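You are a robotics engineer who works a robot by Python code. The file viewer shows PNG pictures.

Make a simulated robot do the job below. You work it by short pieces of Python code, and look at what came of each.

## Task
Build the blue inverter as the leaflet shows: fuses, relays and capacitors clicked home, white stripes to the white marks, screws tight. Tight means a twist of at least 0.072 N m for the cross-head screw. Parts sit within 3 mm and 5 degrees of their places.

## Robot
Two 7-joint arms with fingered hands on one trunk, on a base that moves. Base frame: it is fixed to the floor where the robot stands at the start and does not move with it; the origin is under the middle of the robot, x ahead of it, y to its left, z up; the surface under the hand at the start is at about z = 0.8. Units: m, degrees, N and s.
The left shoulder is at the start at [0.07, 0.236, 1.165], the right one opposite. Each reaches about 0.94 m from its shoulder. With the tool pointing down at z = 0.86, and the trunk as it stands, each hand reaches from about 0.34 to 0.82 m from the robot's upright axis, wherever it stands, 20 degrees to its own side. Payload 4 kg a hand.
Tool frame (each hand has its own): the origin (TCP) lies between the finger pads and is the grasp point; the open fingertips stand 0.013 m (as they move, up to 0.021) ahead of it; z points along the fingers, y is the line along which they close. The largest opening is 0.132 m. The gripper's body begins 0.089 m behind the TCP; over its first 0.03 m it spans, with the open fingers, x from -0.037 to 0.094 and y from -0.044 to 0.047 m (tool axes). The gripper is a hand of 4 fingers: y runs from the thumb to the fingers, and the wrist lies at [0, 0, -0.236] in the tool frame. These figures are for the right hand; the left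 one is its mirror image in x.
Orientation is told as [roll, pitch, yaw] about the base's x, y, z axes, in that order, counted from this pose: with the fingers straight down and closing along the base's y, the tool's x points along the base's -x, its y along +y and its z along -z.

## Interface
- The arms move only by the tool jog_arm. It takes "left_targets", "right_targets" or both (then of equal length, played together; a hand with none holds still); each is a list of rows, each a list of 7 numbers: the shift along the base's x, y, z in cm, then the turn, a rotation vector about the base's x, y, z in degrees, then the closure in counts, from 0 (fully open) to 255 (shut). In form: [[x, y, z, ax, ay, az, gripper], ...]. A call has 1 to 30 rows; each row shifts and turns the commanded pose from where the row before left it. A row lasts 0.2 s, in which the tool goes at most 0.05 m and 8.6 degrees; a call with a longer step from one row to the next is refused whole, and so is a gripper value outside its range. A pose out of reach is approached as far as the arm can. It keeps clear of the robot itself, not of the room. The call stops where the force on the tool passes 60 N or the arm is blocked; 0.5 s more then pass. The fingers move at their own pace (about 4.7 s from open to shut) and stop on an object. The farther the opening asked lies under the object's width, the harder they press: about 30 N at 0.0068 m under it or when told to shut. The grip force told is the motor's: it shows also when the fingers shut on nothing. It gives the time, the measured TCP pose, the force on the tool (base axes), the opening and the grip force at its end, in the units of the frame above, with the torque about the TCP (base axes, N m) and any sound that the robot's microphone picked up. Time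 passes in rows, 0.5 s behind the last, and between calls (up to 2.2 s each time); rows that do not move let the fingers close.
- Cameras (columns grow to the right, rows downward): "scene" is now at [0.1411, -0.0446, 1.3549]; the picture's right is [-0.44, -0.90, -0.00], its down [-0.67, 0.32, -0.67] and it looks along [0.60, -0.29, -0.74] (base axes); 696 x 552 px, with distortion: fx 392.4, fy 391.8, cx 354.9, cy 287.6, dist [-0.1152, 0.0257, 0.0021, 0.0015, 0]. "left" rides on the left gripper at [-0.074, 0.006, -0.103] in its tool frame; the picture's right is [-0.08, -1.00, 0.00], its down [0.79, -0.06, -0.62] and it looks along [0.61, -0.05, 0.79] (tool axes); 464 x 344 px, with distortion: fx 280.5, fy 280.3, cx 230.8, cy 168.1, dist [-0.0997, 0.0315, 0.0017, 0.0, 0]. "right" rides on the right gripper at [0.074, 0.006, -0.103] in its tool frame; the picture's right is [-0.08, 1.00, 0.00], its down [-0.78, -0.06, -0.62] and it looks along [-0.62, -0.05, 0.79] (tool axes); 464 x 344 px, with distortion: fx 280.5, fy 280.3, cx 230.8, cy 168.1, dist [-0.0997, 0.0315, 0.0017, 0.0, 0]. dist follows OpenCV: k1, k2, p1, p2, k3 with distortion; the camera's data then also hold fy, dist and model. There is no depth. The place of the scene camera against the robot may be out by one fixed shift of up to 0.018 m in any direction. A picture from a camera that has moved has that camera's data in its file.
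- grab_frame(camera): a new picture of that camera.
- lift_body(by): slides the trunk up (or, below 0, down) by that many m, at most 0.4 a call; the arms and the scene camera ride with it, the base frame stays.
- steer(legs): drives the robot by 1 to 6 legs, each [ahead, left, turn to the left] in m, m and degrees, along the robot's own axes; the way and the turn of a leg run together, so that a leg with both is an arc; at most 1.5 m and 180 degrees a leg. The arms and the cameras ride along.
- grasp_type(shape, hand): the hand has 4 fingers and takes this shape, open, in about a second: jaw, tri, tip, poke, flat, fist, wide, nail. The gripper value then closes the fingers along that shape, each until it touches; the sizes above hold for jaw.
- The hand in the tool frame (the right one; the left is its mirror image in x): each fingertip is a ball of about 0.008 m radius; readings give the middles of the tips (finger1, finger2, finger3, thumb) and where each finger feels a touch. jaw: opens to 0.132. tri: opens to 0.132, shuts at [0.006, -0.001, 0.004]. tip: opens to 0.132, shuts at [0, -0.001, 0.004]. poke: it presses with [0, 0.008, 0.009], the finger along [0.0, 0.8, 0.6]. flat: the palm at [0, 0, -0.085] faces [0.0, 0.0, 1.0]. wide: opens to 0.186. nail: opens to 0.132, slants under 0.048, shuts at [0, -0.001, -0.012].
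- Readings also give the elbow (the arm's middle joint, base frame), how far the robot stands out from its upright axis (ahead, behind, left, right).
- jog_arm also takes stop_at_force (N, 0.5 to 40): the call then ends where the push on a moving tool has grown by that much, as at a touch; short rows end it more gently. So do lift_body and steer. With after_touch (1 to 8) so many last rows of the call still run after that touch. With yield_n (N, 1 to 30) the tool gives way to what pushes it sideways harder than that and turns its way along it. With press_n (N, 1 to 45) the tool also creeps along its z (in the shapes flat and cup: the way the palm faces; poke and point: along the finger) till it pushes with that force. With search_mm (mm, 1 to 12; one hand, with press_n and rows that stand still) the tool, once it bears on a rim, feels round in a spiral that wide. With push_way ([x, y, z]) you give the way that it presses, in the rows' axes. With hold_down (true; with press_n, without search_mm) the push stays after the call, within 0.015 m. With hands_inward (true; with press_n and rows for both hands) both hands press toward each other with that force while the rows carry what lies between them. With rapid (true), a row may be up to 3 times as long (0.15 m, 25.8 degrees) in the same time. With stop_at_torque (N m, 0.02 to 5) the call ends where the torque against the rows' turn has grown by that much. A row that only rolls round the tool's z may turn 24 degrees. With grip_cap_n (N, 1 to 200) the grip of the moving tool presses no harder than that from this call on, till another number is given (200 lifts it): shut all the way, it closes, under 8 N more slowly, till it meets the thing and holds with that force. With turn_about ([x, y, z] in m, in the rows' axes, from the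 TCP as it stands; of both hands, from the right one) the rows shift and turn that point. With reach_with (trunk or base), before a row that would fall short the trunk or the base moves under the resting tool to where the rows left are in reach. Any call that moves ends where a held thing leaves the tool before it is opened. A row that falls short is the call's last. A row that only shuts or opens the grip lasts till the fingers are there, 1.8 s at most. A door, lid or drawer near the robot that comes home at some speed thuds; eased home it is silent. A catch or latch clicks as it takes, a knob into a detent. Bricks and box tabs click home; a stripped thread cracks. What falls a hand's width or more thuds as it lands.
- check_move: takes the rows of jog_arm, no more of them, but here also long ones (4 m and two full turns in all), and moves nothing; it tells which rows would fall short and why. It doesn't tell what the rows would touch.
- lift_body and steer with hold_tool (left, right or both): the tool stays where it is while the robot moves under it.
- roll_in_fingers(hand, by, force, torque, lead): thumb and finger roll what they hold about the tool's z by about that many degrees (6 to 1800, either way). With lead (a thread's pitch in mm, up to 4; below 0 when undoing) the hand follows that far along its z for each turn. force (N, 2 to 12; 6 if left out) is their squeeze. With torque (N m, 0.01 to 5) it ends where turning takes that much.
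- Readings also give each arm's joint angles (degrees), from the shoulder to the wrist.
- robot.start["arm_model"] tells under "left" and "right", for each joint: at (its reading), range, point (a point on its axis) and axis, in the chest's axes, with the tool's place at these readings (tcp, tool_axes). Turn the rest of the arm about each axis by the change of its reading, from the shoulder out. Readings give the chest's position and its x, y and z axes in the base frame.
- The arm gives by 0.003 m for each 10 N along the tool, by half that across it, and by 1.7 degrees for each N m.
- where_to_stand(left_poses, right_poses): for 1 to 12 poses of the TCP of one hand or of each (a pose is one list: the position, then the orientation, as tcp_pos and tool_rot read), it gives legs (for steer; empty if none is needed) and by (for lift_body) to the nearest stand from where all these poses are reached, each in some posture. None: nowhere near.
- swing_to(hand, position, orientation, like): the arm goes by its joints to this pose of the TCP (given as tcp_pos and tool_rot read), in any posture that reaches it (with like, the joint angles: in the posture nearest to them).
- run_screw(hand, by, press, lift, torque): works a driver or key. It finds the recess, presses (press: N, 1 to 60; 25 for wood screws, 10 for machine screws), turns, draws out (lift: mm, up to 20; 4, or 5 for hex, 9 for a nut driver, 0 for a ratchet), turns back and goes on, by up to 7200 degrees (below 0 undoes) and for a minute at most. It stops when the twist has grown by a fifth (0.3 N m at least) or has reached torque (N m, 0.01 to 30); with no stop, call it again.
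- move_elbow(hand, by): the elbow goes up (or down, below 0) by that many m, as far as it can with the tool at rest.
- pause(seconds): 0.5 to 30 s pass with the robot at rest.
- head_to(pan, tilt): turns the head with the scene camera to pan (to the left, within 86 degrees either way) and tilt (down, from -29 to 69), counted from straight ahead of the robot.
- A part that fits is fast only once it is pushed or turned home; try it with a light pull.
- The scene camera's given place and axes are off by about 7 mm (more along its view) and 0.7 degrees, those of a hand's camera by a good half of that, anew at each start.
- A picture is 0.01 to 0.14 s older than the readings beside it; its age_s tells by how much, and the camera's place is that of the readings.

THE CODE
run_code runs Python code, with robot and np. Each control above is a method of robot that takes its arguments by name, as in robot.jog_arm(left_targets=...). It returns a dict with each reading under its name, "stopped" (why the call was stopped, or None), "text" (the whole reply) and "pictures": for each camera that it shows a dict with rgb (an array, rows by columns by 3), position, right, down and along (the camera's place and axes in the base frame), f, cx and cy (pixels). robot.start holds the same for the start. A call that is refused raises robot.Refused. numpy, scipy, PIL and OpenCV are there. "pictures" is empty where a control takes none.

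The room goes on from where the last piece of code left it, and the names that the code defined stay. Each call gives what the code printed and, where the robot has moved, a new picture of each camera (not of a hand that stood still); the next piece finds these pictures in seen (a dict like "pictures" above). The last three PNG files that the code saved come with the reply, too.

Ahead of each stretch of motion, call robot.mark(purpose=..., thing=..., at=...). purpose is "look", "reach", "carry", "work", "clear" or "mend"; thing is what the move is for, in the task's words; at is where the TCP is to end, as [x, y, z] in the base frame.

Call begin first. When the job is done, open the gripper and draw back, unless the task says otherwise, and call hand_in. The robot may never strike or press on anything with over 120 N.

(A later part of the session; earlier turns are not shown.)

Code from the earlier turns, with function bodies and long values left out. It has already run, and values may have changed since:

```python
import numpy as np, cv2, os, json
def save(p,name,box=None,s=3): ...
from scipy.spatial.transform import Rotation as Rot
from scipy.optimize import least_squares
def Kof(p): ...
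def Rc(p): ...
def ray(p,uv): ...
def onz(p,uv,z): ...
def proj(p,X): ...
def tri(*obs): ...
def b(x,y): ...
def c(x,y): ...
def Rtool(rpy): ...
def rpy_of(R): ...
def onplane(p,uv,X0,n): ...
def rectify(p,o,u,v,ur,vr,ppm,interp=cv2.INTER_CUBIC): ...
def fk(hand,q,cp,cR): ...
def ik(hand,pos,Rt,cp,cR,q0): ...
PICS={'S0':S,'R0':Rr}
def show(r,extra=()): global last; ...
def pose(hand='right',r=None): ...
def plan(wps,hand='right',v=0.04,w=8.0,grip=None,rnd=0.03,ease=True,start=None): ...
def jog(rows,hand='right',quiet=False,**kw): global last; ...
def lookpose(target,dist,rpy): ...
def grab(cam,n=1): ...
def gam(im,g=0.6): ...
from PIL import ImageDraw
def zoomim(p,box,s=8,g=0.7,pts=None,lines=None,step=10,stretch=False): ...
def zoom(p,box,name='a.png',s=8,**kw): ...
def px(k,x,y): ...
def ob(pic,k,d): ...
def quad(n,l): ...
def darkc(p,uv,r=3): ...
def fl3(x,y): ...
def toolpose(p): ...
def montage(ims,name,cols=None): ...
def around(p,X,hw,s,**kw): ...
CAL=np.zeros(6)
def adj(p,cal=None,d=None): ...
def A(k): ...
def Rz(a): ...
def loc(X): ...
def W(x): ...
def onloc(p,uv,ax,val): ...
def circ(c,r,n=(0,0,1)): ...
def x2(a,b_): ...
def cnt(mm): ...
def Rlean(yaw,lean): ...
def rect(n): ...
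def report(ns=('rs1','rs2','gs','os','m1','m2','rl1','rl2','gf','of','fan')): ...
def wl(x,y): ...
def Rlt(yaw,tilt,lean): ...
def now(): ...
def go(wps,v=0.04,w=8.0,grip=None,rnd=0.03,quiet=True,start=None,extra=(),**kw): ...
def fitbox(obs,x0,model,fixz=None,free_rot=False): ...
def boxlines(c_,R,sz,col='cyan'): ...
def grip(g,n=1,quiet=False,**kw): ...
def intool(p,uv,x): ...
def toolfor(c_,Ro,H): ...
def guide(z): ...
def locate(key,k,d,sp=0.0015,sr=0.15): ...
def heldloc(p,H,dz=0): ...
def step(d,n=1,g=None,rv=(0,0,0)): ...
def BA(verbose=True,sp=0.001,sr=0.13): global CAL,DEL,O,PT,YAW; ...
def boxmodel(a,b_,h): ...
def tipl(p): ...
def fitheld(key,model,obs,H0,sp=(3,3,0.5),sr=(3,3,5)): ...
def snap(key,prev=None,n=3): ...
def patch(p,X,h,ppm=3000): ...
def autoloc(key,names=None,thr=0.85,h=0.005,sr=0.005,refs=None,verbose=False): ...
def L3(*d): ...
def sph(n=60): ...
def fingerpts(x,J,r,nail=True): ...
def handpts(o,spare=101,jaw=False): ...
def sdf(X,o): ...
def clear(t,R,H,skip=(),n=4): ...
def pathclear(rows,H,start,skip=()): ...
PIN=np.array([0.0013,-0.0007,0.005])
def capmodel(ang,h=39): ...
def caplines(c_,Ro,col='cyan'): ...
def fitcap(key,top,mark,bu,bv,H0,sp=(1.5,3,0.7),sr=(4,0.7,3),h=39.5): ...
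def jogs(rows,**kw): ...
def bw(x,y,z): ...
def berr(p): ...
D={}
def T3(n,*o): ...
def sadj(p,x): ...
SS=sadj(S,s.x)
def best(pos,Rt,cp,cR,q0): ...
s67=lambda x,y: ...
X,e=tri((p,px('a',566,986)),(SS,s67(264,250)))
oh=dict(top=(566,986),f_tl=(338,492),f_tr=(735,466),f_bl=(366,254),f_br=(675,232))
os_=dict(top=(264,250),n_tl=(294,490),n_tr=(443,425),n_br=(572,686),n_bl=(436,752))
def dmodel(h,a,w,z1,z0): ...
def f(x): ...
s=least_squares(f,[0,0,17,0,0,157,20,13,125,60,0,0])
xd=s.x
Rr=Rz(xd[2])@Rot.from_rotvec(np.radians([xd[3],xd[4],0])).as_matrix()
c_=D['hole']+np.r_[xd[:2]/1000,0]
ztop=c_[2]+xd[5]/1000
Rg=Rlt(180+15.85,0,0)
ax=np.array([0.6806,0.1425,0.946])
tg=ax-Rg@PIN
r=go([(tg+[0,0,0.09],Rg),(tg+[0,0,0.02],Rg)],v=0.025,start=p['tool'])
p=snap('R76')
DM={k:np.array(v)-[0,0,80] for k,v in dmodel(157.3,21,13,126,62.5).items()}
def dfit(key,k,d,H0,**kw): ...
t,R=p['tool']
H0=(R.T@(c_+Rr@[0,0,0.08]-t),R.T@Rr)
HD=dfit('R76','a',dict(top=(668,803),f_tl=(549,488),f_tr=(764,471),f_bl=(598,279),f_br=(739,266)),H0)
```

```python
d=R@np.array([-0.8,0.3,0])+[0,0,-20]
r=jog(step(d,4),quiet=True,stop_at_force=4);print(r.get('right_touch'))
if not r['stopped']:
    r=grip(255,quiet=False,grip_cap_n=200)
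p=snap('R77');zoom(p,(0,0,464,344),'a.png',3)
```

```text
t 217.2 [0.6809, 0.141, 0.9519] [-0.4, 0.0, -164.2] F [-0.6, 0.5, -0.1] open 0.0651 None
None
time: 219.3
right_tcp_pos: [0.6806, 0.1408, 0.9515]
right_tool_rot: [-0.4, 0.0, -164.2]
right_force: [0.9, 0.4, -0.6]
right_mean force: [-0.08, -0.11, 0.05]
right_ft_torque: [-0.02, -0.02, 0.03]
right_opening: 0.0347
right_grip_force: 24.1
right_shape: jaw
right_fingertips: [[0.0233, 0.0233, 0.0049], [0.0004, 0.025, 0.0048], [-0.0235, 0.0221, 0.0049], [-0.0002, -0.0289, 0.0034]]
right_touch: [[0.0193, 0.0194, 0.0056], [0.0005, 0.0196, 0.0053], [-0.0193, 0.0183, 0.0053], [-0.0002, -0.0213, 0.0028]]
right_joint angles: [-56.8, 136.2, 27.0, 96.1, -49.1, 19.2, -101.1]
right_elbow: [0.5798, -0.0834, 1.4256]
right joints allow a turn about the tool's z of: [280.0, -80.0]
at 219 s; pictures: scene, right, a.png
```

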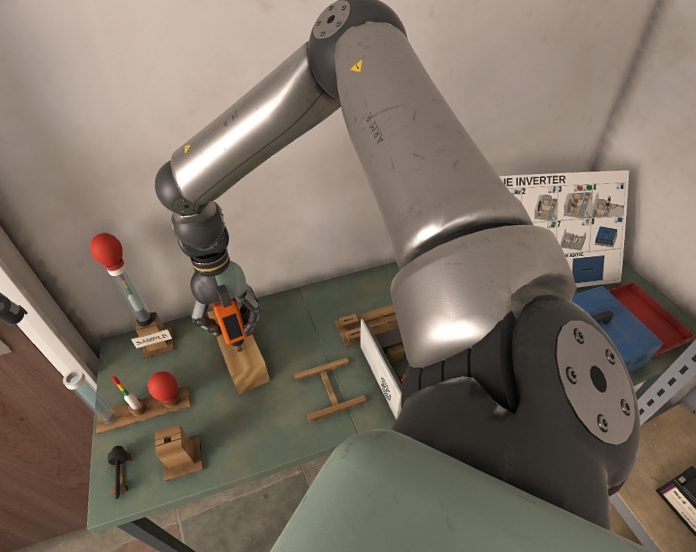

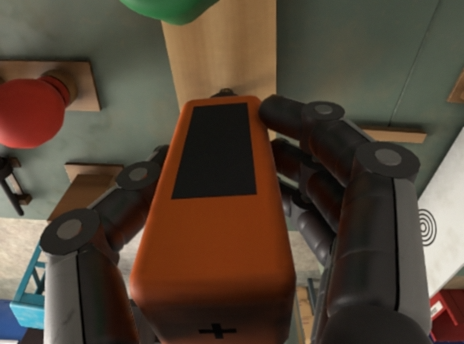

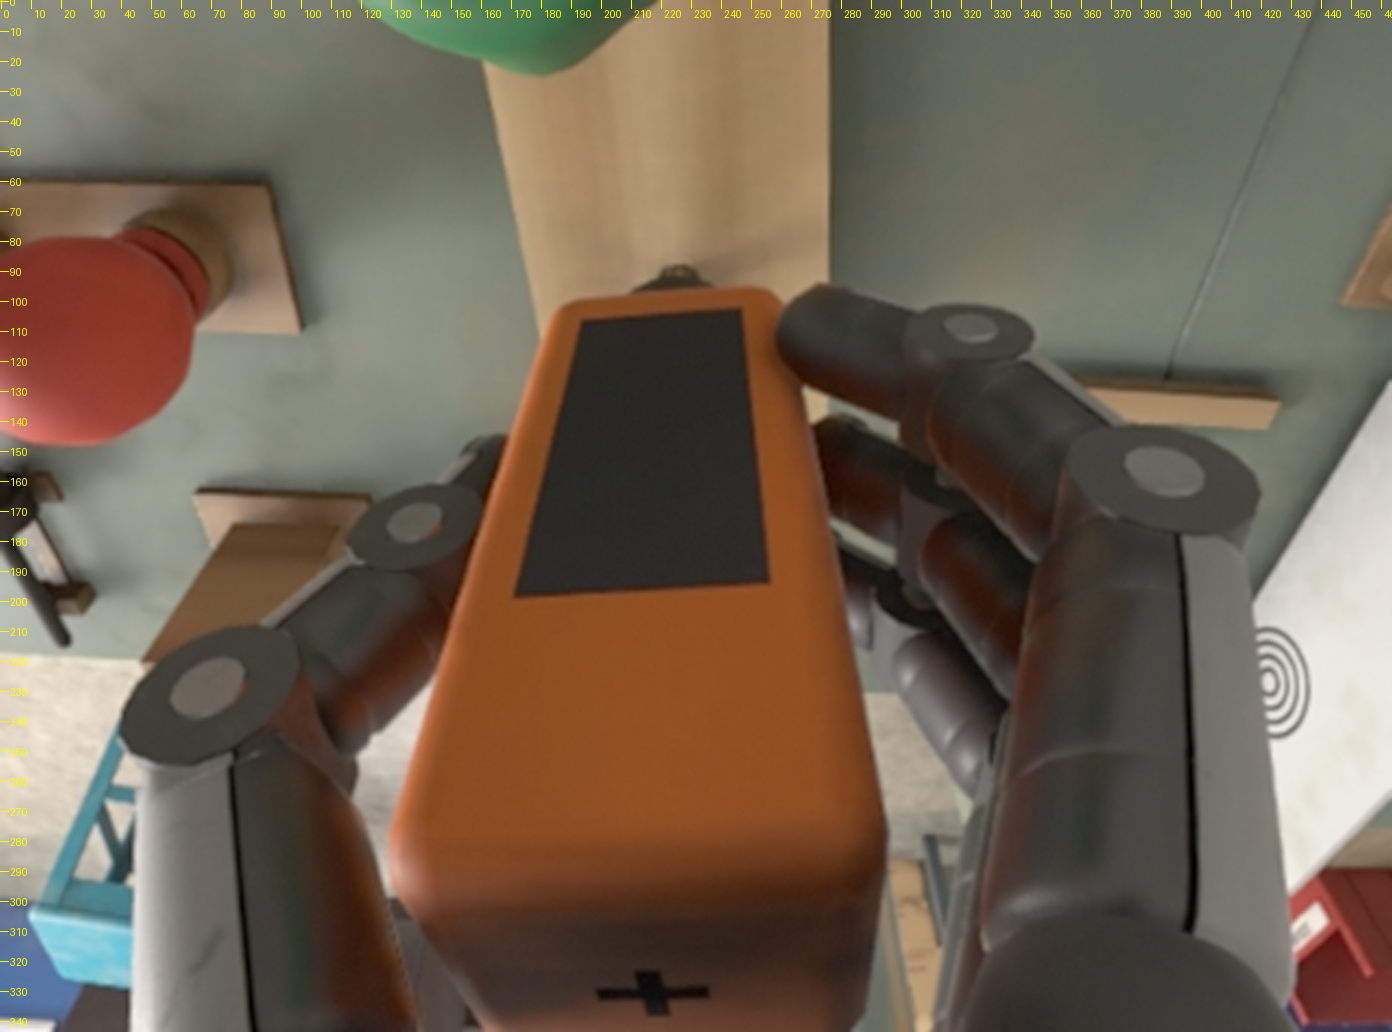

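```python
HD=dfit('R77','a',dict(top=(652,993),f_tl=(513,598),f_tr=(771,581),f_bl=(581,322),f_br=(741,308)),(HD[0]-[0,0,0.02],HD[1]))
TGRAB=now();HD77=HD
robot.mark(purpose='carry',thing='electric screwdriver',at=[float(x) for x in W((199.7,-83.7,160))])
r=jog(step((0,0,4),1)+step((0,0,8),1)+step((0,0,60),4)+step((0,0,10),1),quiet=False)
p=snap('R78');zoom(p,(150,40,300,220),'a.png',7)
PICS['S78']=grab('scene',3);zoom(PICS['S78'],(170,220,290,400),'b.png',8)
```

```text
held fit [ 1.2 -0.7 -0.4 -0.1  0.1  0.4] res [ 0.3  0.5  0.7 -0.5 -1.   0.1  0.1 -0.3 -0.1  0.2]
in tool [ 1.4 -1.   4.5] axis [ 0.34 -0.01] roll -0.1
time: 221.1
right_tcp_pos: [0.6812, 0.1416, 1.034]
right_tool_rot: [-0.4, -0.1, -164.1]
right_force: [0.1, 0.2, -3.3]
right_ft_torque: [-0.01, 0.01, -0.04]
right_opening: 0.0346
right_grip_force: 29.6
right_shape: jaw
right_fingertips: [[0.0233, 0.0233, 0.0049], [-0.0001, 0.0259, 0.0048], [-0.0235, 0.0221, 0.0049], [-0.0002, -0.0289, 0.0034]]
right_touch: [[0.019, 0.0196, 0.0046], [-0.0004, 0.0202, 0.0047], [-0.0188, 0.0184, 0.0053], [-0.0008, -0.0218, 0.003]]
right_joint angles: [-46.2, 136.0, 27.4, 98.0, -56.9, 25.6, -102.7]
right_elbow: [0.5612, -0.1034, 1.4656]
right joints allow a turn about the tool's z of: [280.0, -70.0]
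at 221 s; pictures: scene, right, a.png, b.png
```

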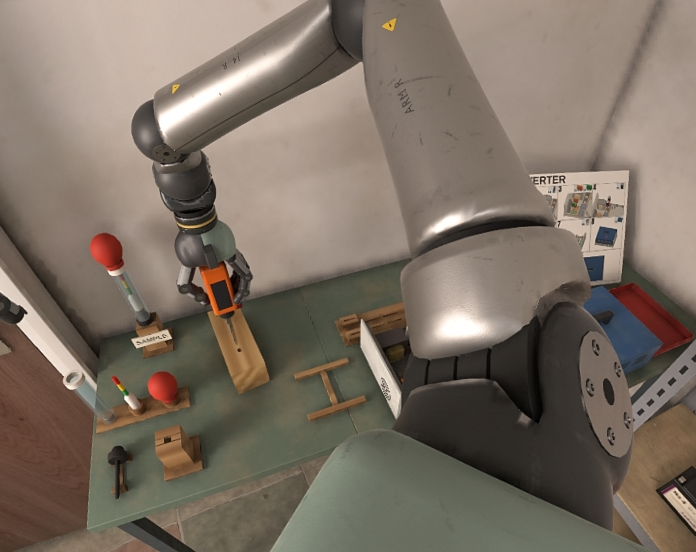

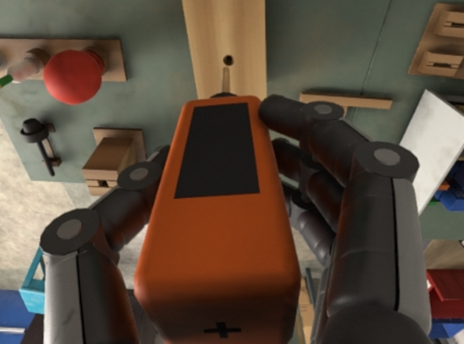

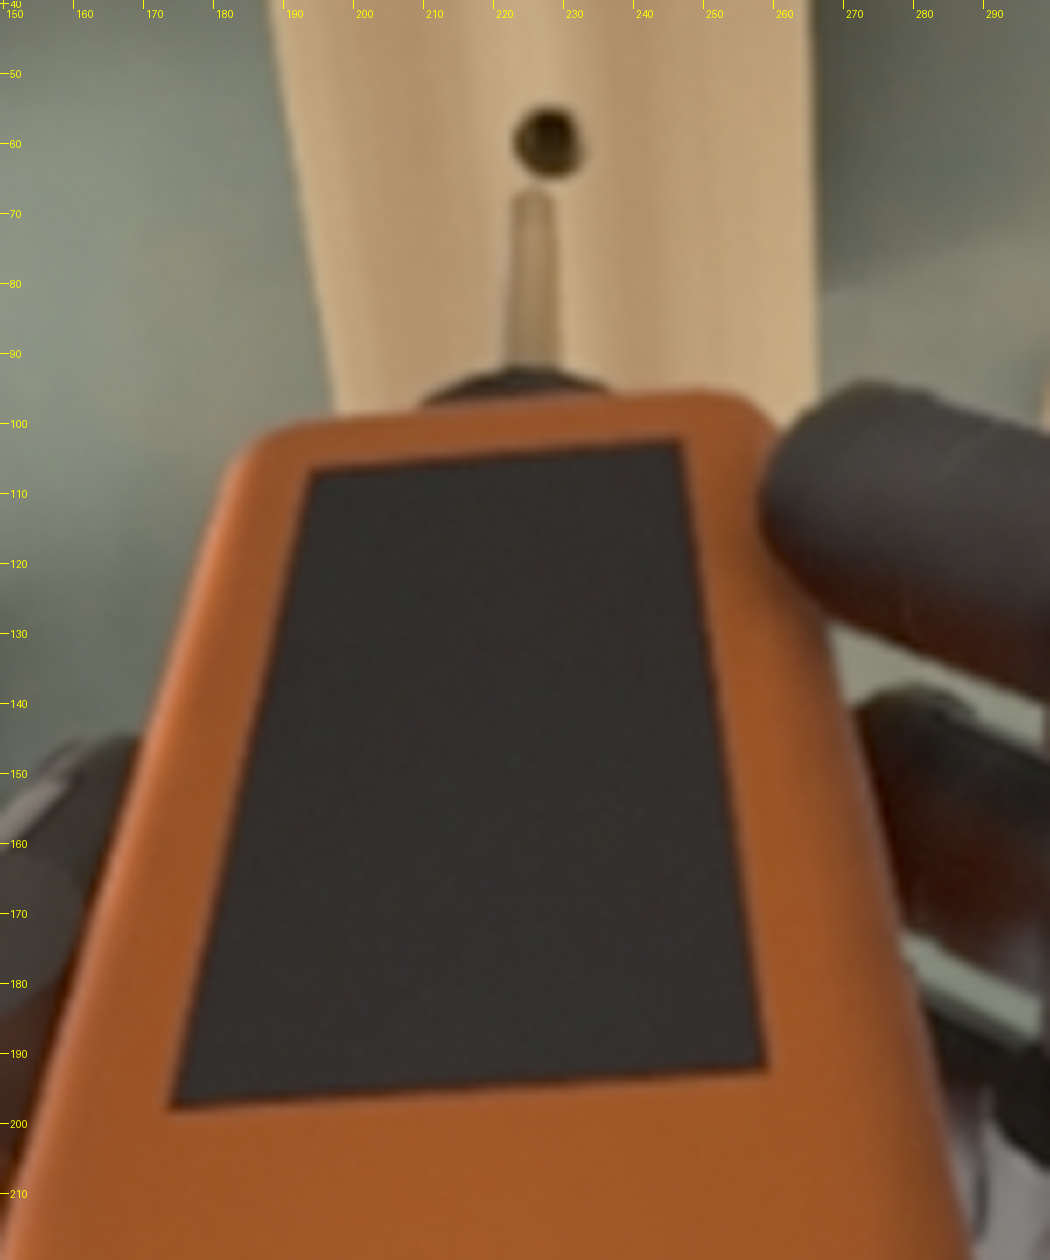

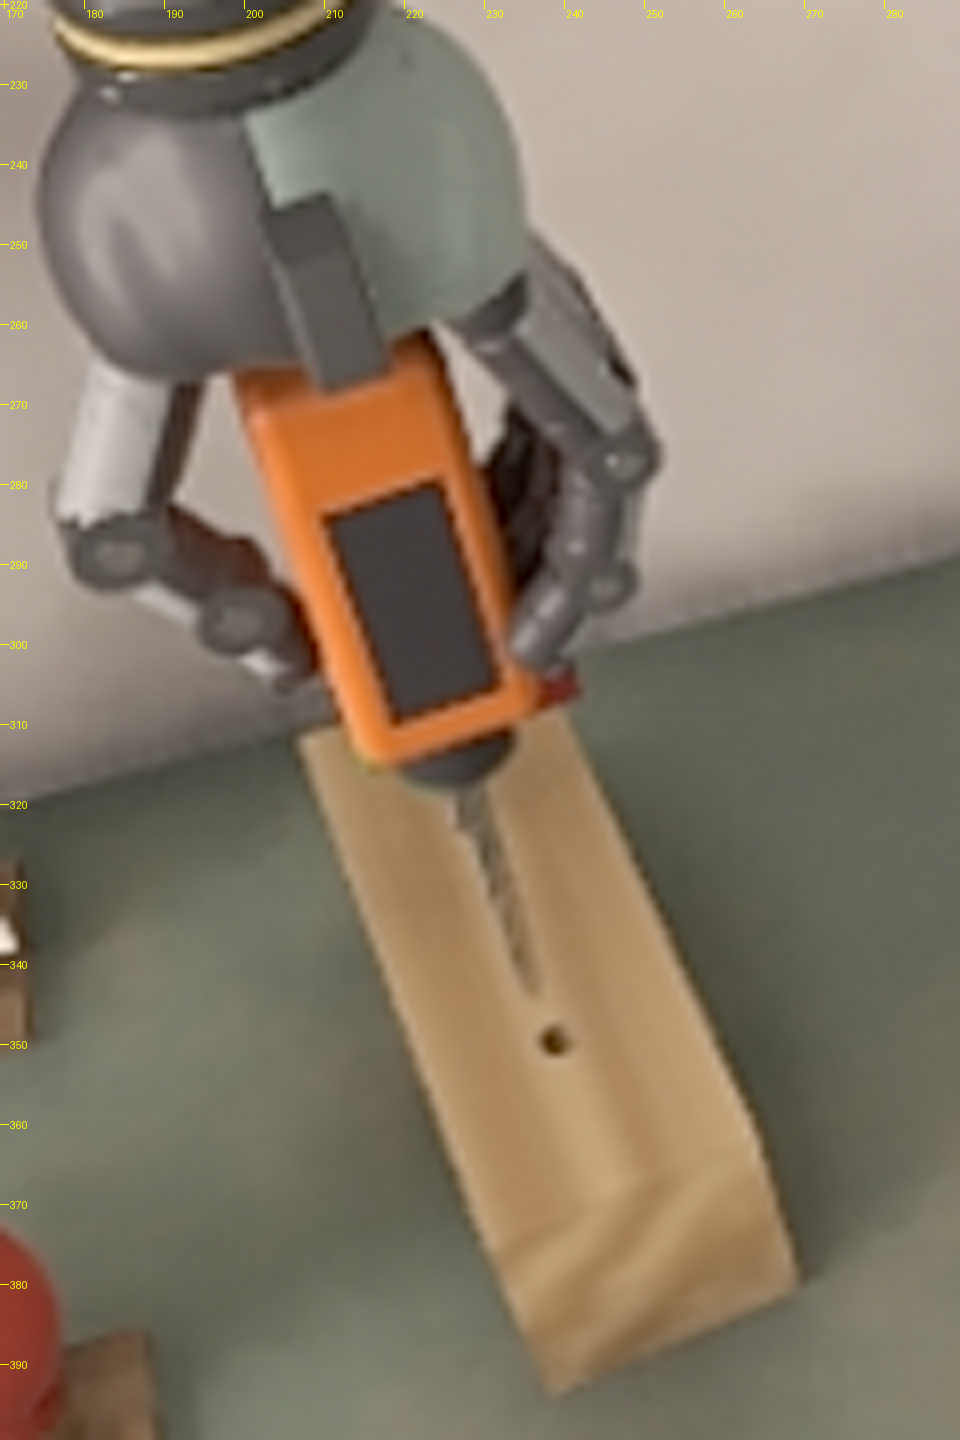

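```python
o={n:px('a',*xy) for n,xy in dict(f_tl=(166,1111),f_tr=(771,1071),f_bl=(309,469),f_br=(683,438)).items()}
zoom(p,(190,310,250,344),'c.png',14)
o['top']=(222.0,329.4)
HD=fitheld('R78',DM,o,HD,sp=(5,5,5),sr=(5,5,5));print('in tool',(HD[0]*1000).round(1),'axis',np.degrees(-HD[1][:2,2]).round(2))
t,R=p['tool'];S=PICS['S78']
dpt=lambda p,L,H=None:p['tool'][0]+p['tool'][1]@((H or HD)[0]-(H or HD)[1][:,2]*L/1000)
so={n:px('b',*xy) for n,xy in dict(n_tl=(322,516),n_tr=(441,478),n_br=(501,686),n_bl=(392,726)).items()}
XX=np.array([t+R@(HD[0]+HD[1]@DM[n]/1000) for n in so]+[onz(p,px('a',549,142),0.8663)]);uv=np.array(list(so.values())+[px('b',556,1041)])
print('hole',XX[-1]);D['hole78']=XX[-1]
s=least_squares(lambda x:np.r_[(proj(sadj(S,x),XX)-uv).ravel()/0.3,x[:3]/0.01,x[3:]/0.015],np.zeros(6),x_scale=1e-3);print(s.x,s.fun[:-6]*.3);S2=sadj(S,s.x)
Ls=[130,135,140,145,150,155]
zoom(S2,(215,312,255,357),'b.png',22,pts=[dpt(p,L) for L in Ls],stretch=(1,99))
zoom(p,(205,50,245,98),'a.png',22,pts=[dpt(p,L) for L in Ls],stretch=(10,99))
```

```text
held fit [0.  0.4 0.2 0.7 0.  0.2] res [ 1.2 -0.3 -1.  -0.2  0.1 -0.1 -0.2 -0.1 -0.1  0.6]
in tool [ 1.4 -0.6  4.7] axis [ 0.35 -0.71]
hole [0.6802 0.1432 0.8663]
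[-0.0097 -0.0008  0.0104  0.0051 -0.0003 -0.0019] [-0.1838  0.0861  0.2454 -0.1513  0.2766  0.0701 -0.3561  0.0178  0.0244 -0.0239]
at 221 s; pictures: c.png, b.png, a.png
```

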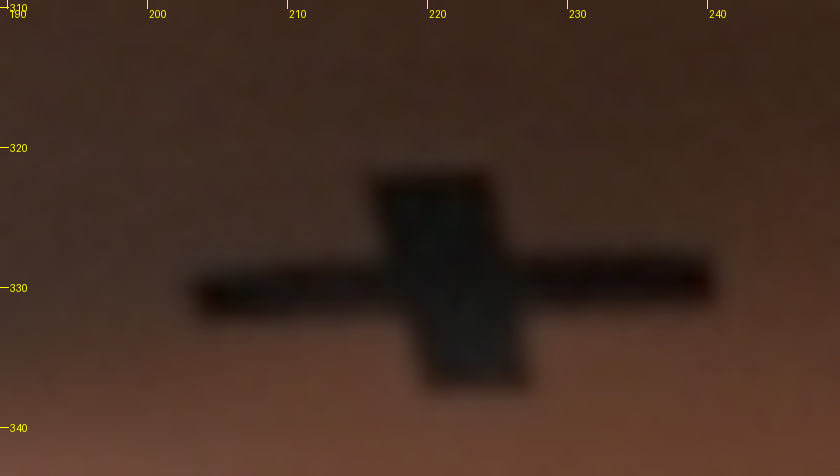

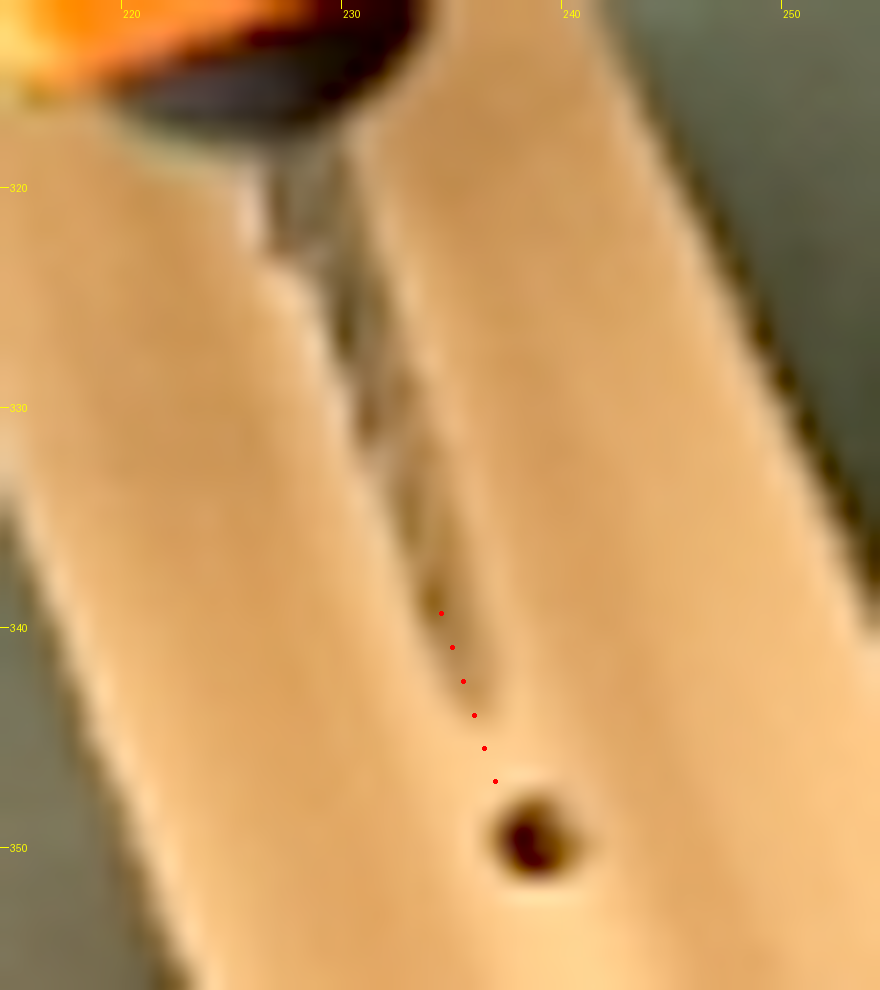

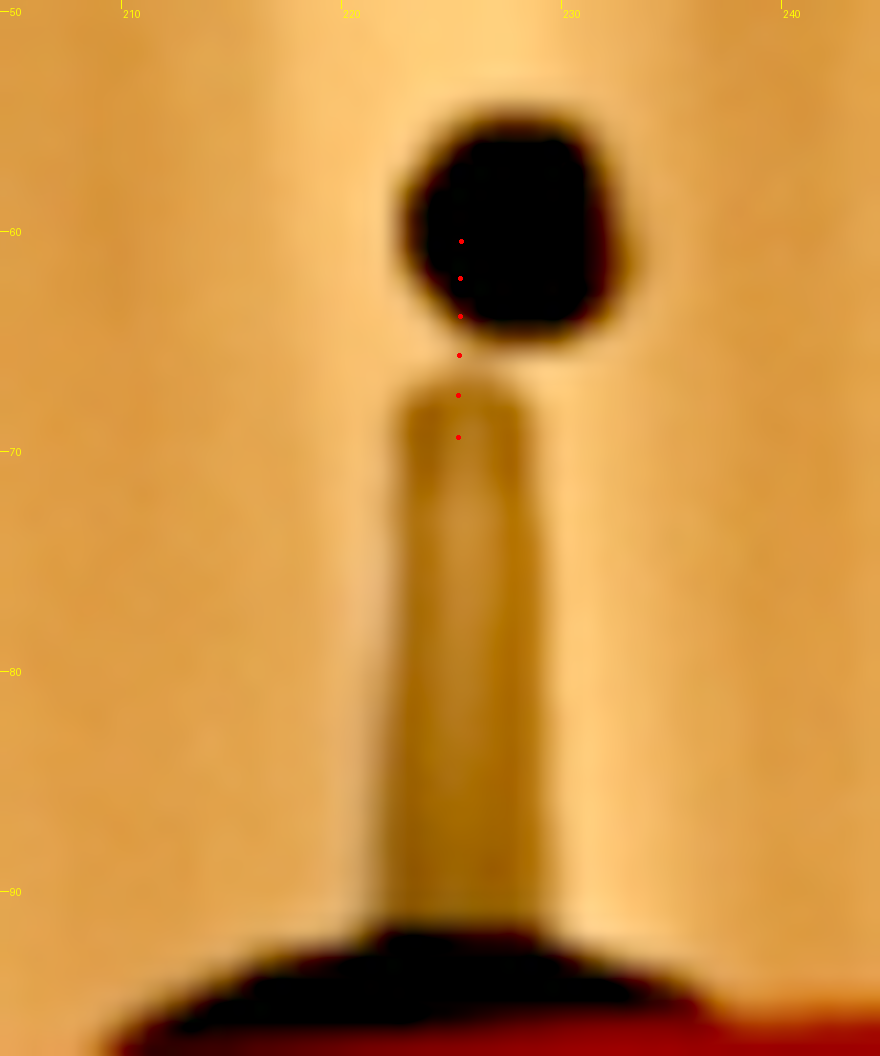

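```python
from scipy.ndimage import map_coordinates
def edgepts(p,a,b,n=30,hw=3.0,ch=0,m=0.08):
    a,b=np.array(a,float),np.array(b,float);d=(b-a)/np.linalg.norm(b-a);nn=np.array([-d[1],d[0]]);im=p['rgb'][:,:,ch].astype(float);out=[]
    ss=np.linspace(-hw,hw,61)
    for f_ in np.linspace(m,1-m,n):
        c=a+(b-a)*f_;P_=c+ss[:,None]*nn;v=map_coordinates(im,[P_[:,1],P_[:,0]],order=3,mode='nearest');g=np.abs(np.gradient(v));g=np.maximum(g-0.4*g.max(),0)
        out.append(c+nn*(g@ss)/g.sum())
    return np.array(out)
def planeof(p,pts):
    Rr_=np.array([ray(p,uv)[1] for uv in pts]);u,s_,vt=np.linalg.svd(Rr_);return vt[2]
def padpose(key,H):
    p=adj(PICS[key]);t,R=p['tool'];c={n:proj(p,t+R@(H[0]+H[1]@DM['f_'+n]/1000)) for n in('tl','tr','br','bl')}
    for hw in(9,3):
        E={k:planeof(p,edgepts(p,c[a],c[b],hw=hw,m=0.15 if hw>4 else 0.07)) for k,(a,b) in dict(l=('tl','bl'),r=('tr','br'),t=('tl','tr')).items()}
        E['b']=planeof(p,edgepts(p,c['bl']+[0,1.5*(hw>4)],c['br']+[0,1.5*(hw>4)],hw=4.5 if hw>4 else 2.5))
        rays={}
        for n in c:
            d=np.cross(E[n[0]],E[n[1]]);d*=np.sign(d@p['along'])/np.linalg.norm(d);rays[n]=d;c[n]=proj(p,p['position']+d*0.1)
    vp=R.T@np.cross(E['l'],E['r']);vp/=vp[2]
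    return c,np.degrees(vp[:2])
for k,H in(('R76',(HD77[0]+[0,0,0.02],HD77[1])),('R77',HD77),('R78',HD)):
    c,vp=padpose(k,H);print(k,{n:v.round(2) for n,v in c.items()},vp)
ims=[]
Xs=W((215,-107,14))
for k in PICS:
    if k[0]=='R':
        q=A(k)
        if (Xs-q['position'])@q['along']>0.05:
            uv=proj(q,Xs)
            if 10<uv[0]<454 and 0<uv[1]<334:
                dist=np.linalg.norm(Xs-q['position']);hw=int(np.clip(12/dist,20,90));im=around(q,Xs,hw,max(2,180//hw),pts=[PT['sc1'],PT['sc2'],W((200,-130,14.5))],step=1000);ImageDraw.Draw(im).text((10,10),k,fill='red');ims.append(im)
montage(ims,'d.png',5)
```

```text
R76 {'tl': array([182.46, 162.46]), 'tr': array([254.16, 157.42]), 'br': array([245.86,  88.27]), 'bl': array([198.32,  92.24])} [ 0.0567 -0.2808]
R77 {'tl': array([170.45, 198.87]), 'tr': array([256.55, 194.05]), 'br': array([246.66, 101.9 ]), 'bl': array([193.41, 106.17])} [-0.4628 -0.1209]
R78 {'tl': array([173.29, 198.23]), 'tr': array([259.56, 192.74]), 'br': array([246.98, 101.84]), 'bl': array([193.75, 106.42])} [-0.7194 -0.7902]
at 221 s; pictures: d.png
```

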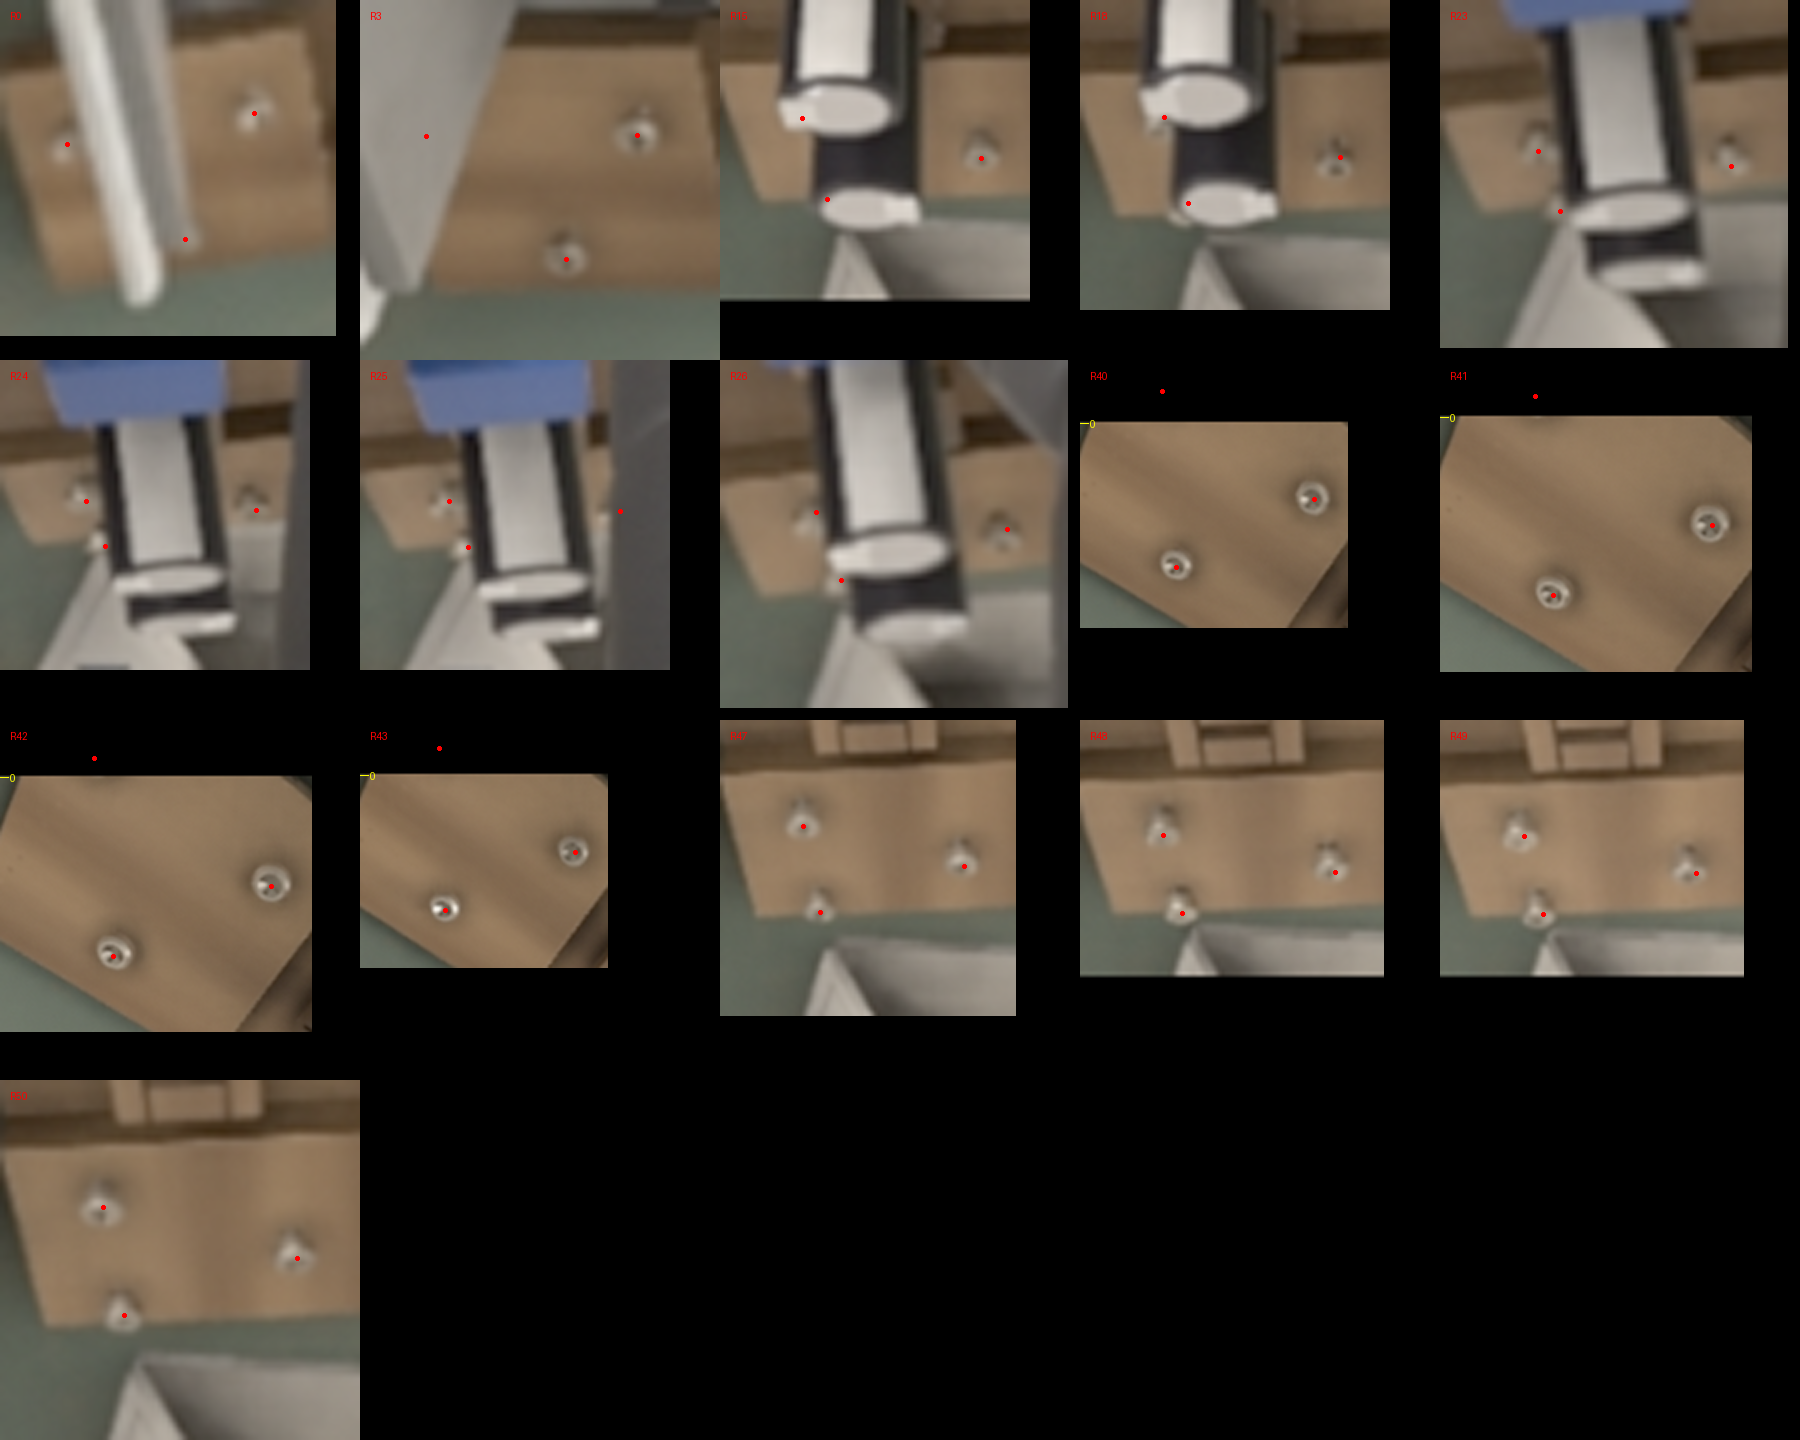

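```python
PT['sc3']=W((200,-130,14.5))
TIP=np.array([-0.5,-2.3,147.0])/1000;AX=np.array([np.radians(-0.6),np.radians(-0.7),1.0])
def Rdrv(yaw,f=0.6):
    R0=Rlt(yaw,0,0);a=AX*[f,f,1];a/=np.linalg.norm(a);return R0@Rot.from_rotvec(np.cross(a,[0,0,1])).as_matrix()
def tipto(X,yaw=190):
    Rr_=Rdrv(yaw);return np.array(X)-Rr_@TIP,Rr_
wps=[tipto(W((205,360,110)),195),tipto(W((205,-30,100))),tipto(W((199.7,-83.7,65))),tipto(W((199.7,-83.7,14.5+13)))]
rows=plan(wps,'right',0.04,8,None,0.03,start=now());print(len(rows),robot.check_move(right_targets=rows)['text'])
r=jog(rows,quiet=True);print(r['right_joint angles'],r['right_elbow'])
p=snap('R79');zoom(p,(165,10,290,110),'a.png',10,pts=[PT['sc1'],PT['sc2'],PT['sc3'],p['tool'][0]+p['tool'][1]@TIP])
print(padpose('R79',HD))
PICS['S79']=grab('scene',3);S=PICS['S79'];u,v=proj(S,PT['sc1']);zoom(S,(u-50,v-70,u+50,v+30),'b.png',10)
```

```text
16 every row is in reach
right fingertips at the last pose, as now bent (base frame): [[0.777, -0.369, 0.97], [0.755, -0.374, 0.97], [0.731, -0.374, 0.969], [0.745, -0.321, 0.971]]
t 224.9 [0.7495, -0.3483, 0.9746] [0.7, 0.6, -170.1] F [0.0, 0.2, -2.5] open 0.0346 None
[18.5, 114.8, -62.4, 82.3, -50.1, 27.4, -156.2] [0.477, -0.3433, 1.4252]
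({'tl': array([173.2187, 199.008 ]), 'tr': array([259.4518, 193.3211]), 'br': array([246.8518, 101.8734]), 'bl': array([193.5812, 106.4957])}, array([-0.5282, -0.812 ]))
at 225 s; pictures: scene, right, a.png, b.png
```

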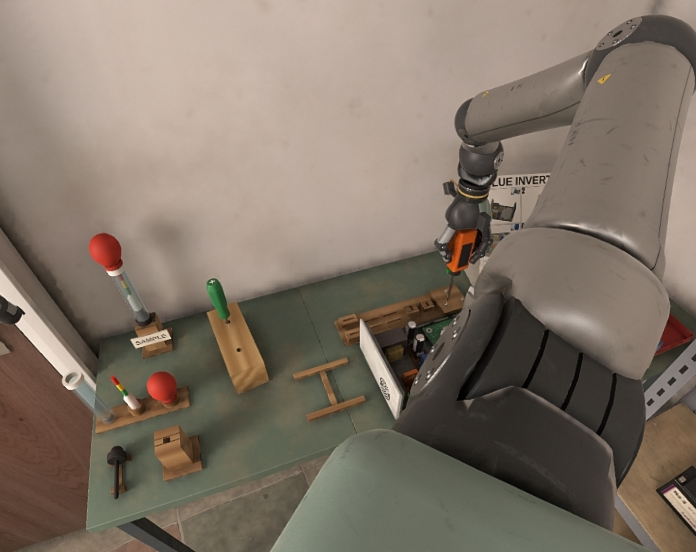

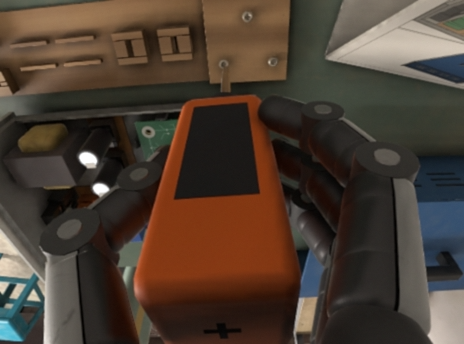

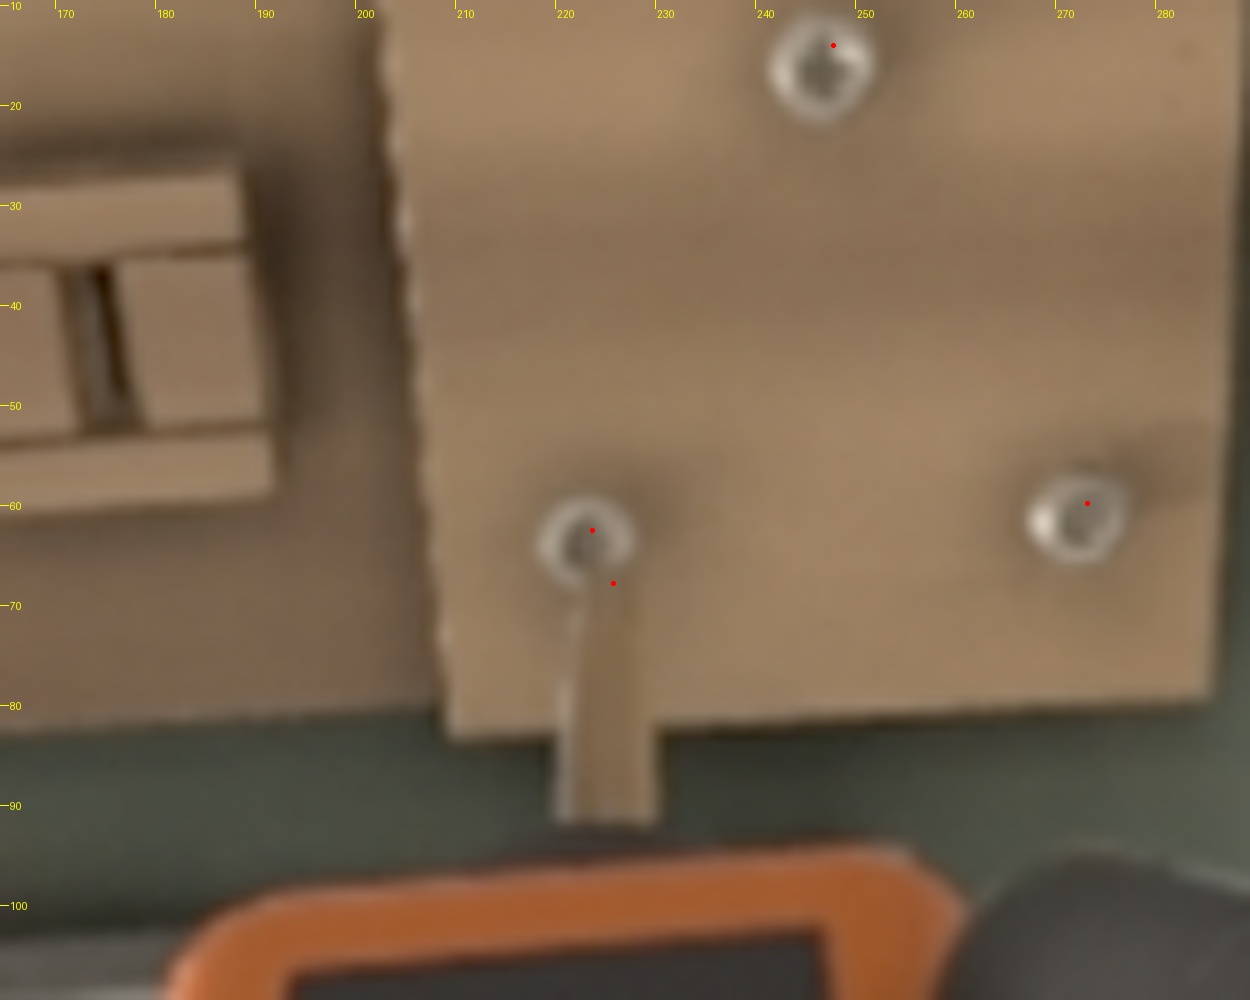

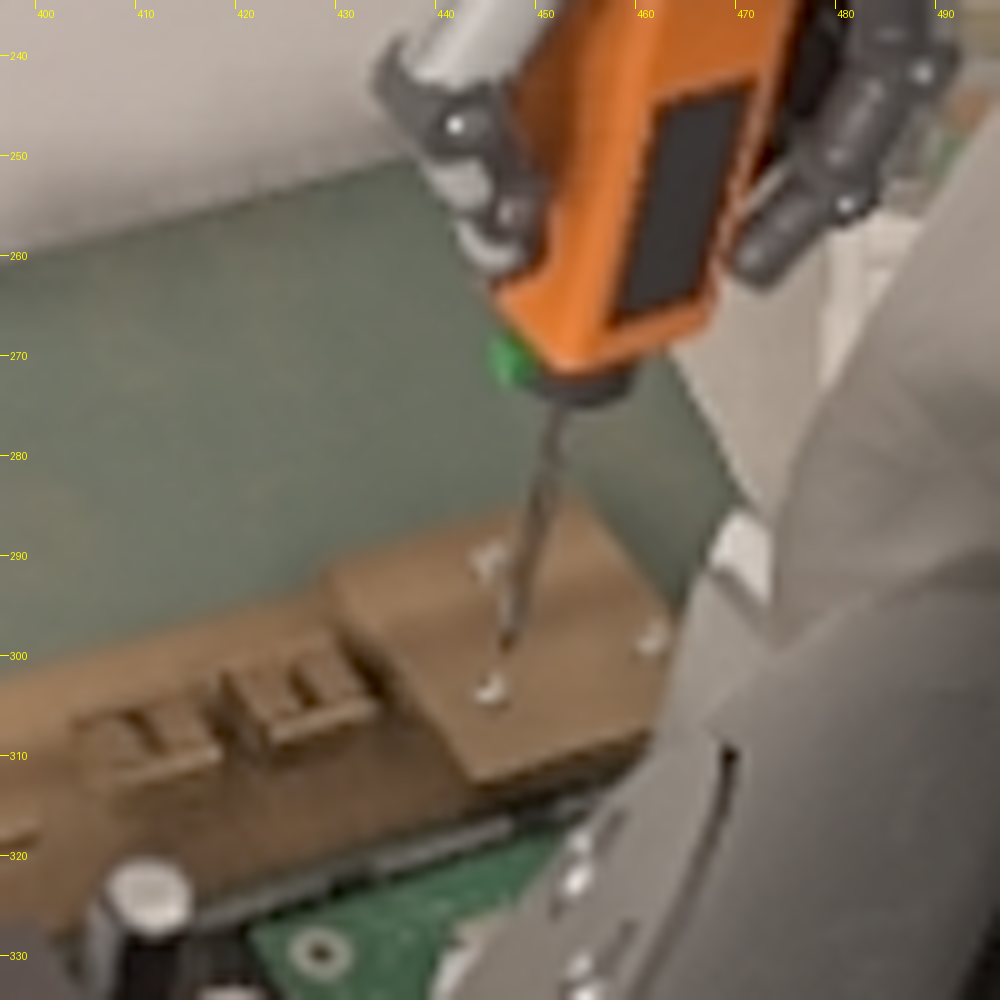

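```python
p=locate('R79','a',dict(sc1=(585,542),sc2=(821,69),sc3=(1078,519)))
t,R=p['tool'];print('tip',loc(t+R@TIP).round(1),'hole2 px',proj(p,PT['post2']+[0,0,0.002]))
XX=np.array([PT['sc1'],PT['sc2'],PT['sc3'],PT['post2']+[0,0,0.002],W((135.7,49.2,64))]);uv=np.array([px('b',*v) for v in[(490,687),(489,558),(651,636),(320,953),(148,895)]])
s=least_squares(lambda x:np.r_[(proj(sadj(S,x),XX)-uv).ravel()/0.3,x[:3]/0.01,x[3:]/0.015],np.zeros(6),x_scale=1e-3);print(s.x,s.fun[:-6]*.3);S2=sadj(S,s.x);SX=s.x
X,e=tri((p,(225.6,68.5)),(S2,px('b',503,655)));print(loc(X).round(1),e,(R.T@(X-t)*1000).round(1))
zoom(S2,(435,270,470,312),'b.png',24,pts=[t+R@(TIP-AX*d/1000) for d in(0,10,20,40,60)]+list(XX[:3]),stretch=(1,99))
zoom(p,(130,115,170,150),'c.png',12,pts=[PT['post2']+[0,0,0.002]])
```

```text
locate [ 1.6 -0.6  0.7] [-0.01 -0.04  0.  ] res [-0.1  0.4  0.3 -0.4 -0.1 -0. ]
tip [200.4 -86.5  28.6] hole2 px [148.0525 130.9246]
[-0.0048  0.005   0.0027  0.0021 -0.0014 -0.0109] [ 0.1239  0.2129 -0.1202 -0.3433  0.0708  0.2064  0.0431 -0.1299 -0.1154  0.0532]
[199.4 -85.6  25.8] [array([-0.7, -0.4]), array([0.3, 0. ])] [ -1.5  -3.3 149.7]
at 225 s; pictures: b.png, c.png
```

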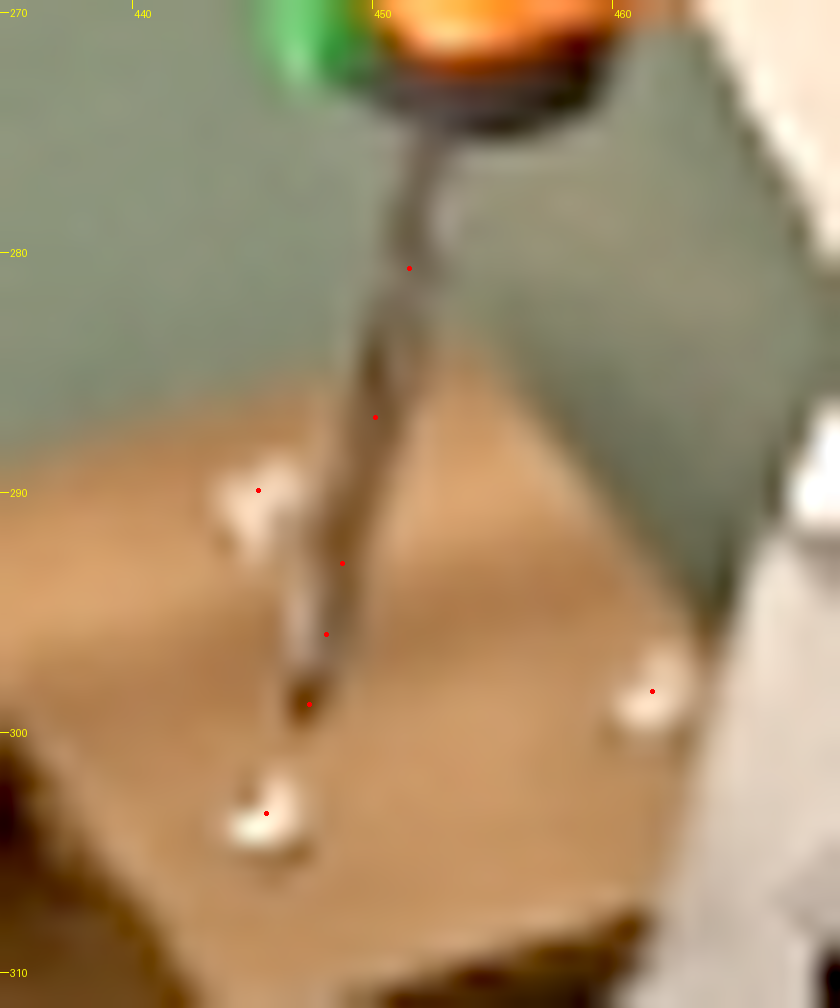

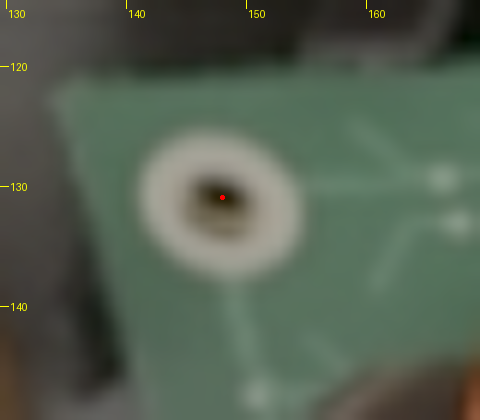

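```python
TIP=np.array([-0.9,-2.5,148.5])/1000
tp=lambda p:p['tool'][0]+p['tool'][1]@TIP
d=(PT['sc1']+[0,0,0.0055]-tp(p))*1000;print(d)
r=jog(step(d,2),quiet=True)
p=snap('R80','R79');p=autoloc('R80',['sc2','sc3'],h=0.007,sr=0.004,refs=['R79'],verbose=True);print(loc(tp(p)).round(1))
zoom(p,(195,40,290,100),'a.png',12,pts=[PT['sc1'],PT['sc3'],tp(p)])
S=sadj(grab('scene',3),SX);zoom(S,(435,270,470,312),'b.png',20,pts=[tp(p),PT['sc1'],PT['sc3']],stretch=(1,99))
```

```text
[-0.7524  2.6224 -7.1855]
t 226.0 [0.7503, -0.3473, 0.9673] [0.7, 0.7, -170.0] F [0.7, 0.4, -3.7] open 0.0346 None
sc2 R79 0.92 -0.3 0.7
sc3 R79 0.88 0.1 1.1
autoloc 2 [ 1.  -1.   0.7] [-0.03 -0.02  0.01] res [0.2 0.3]
[199.6 -83.9  19.7]
at 226 s; pictures: scene, right, a.png, b.png
```

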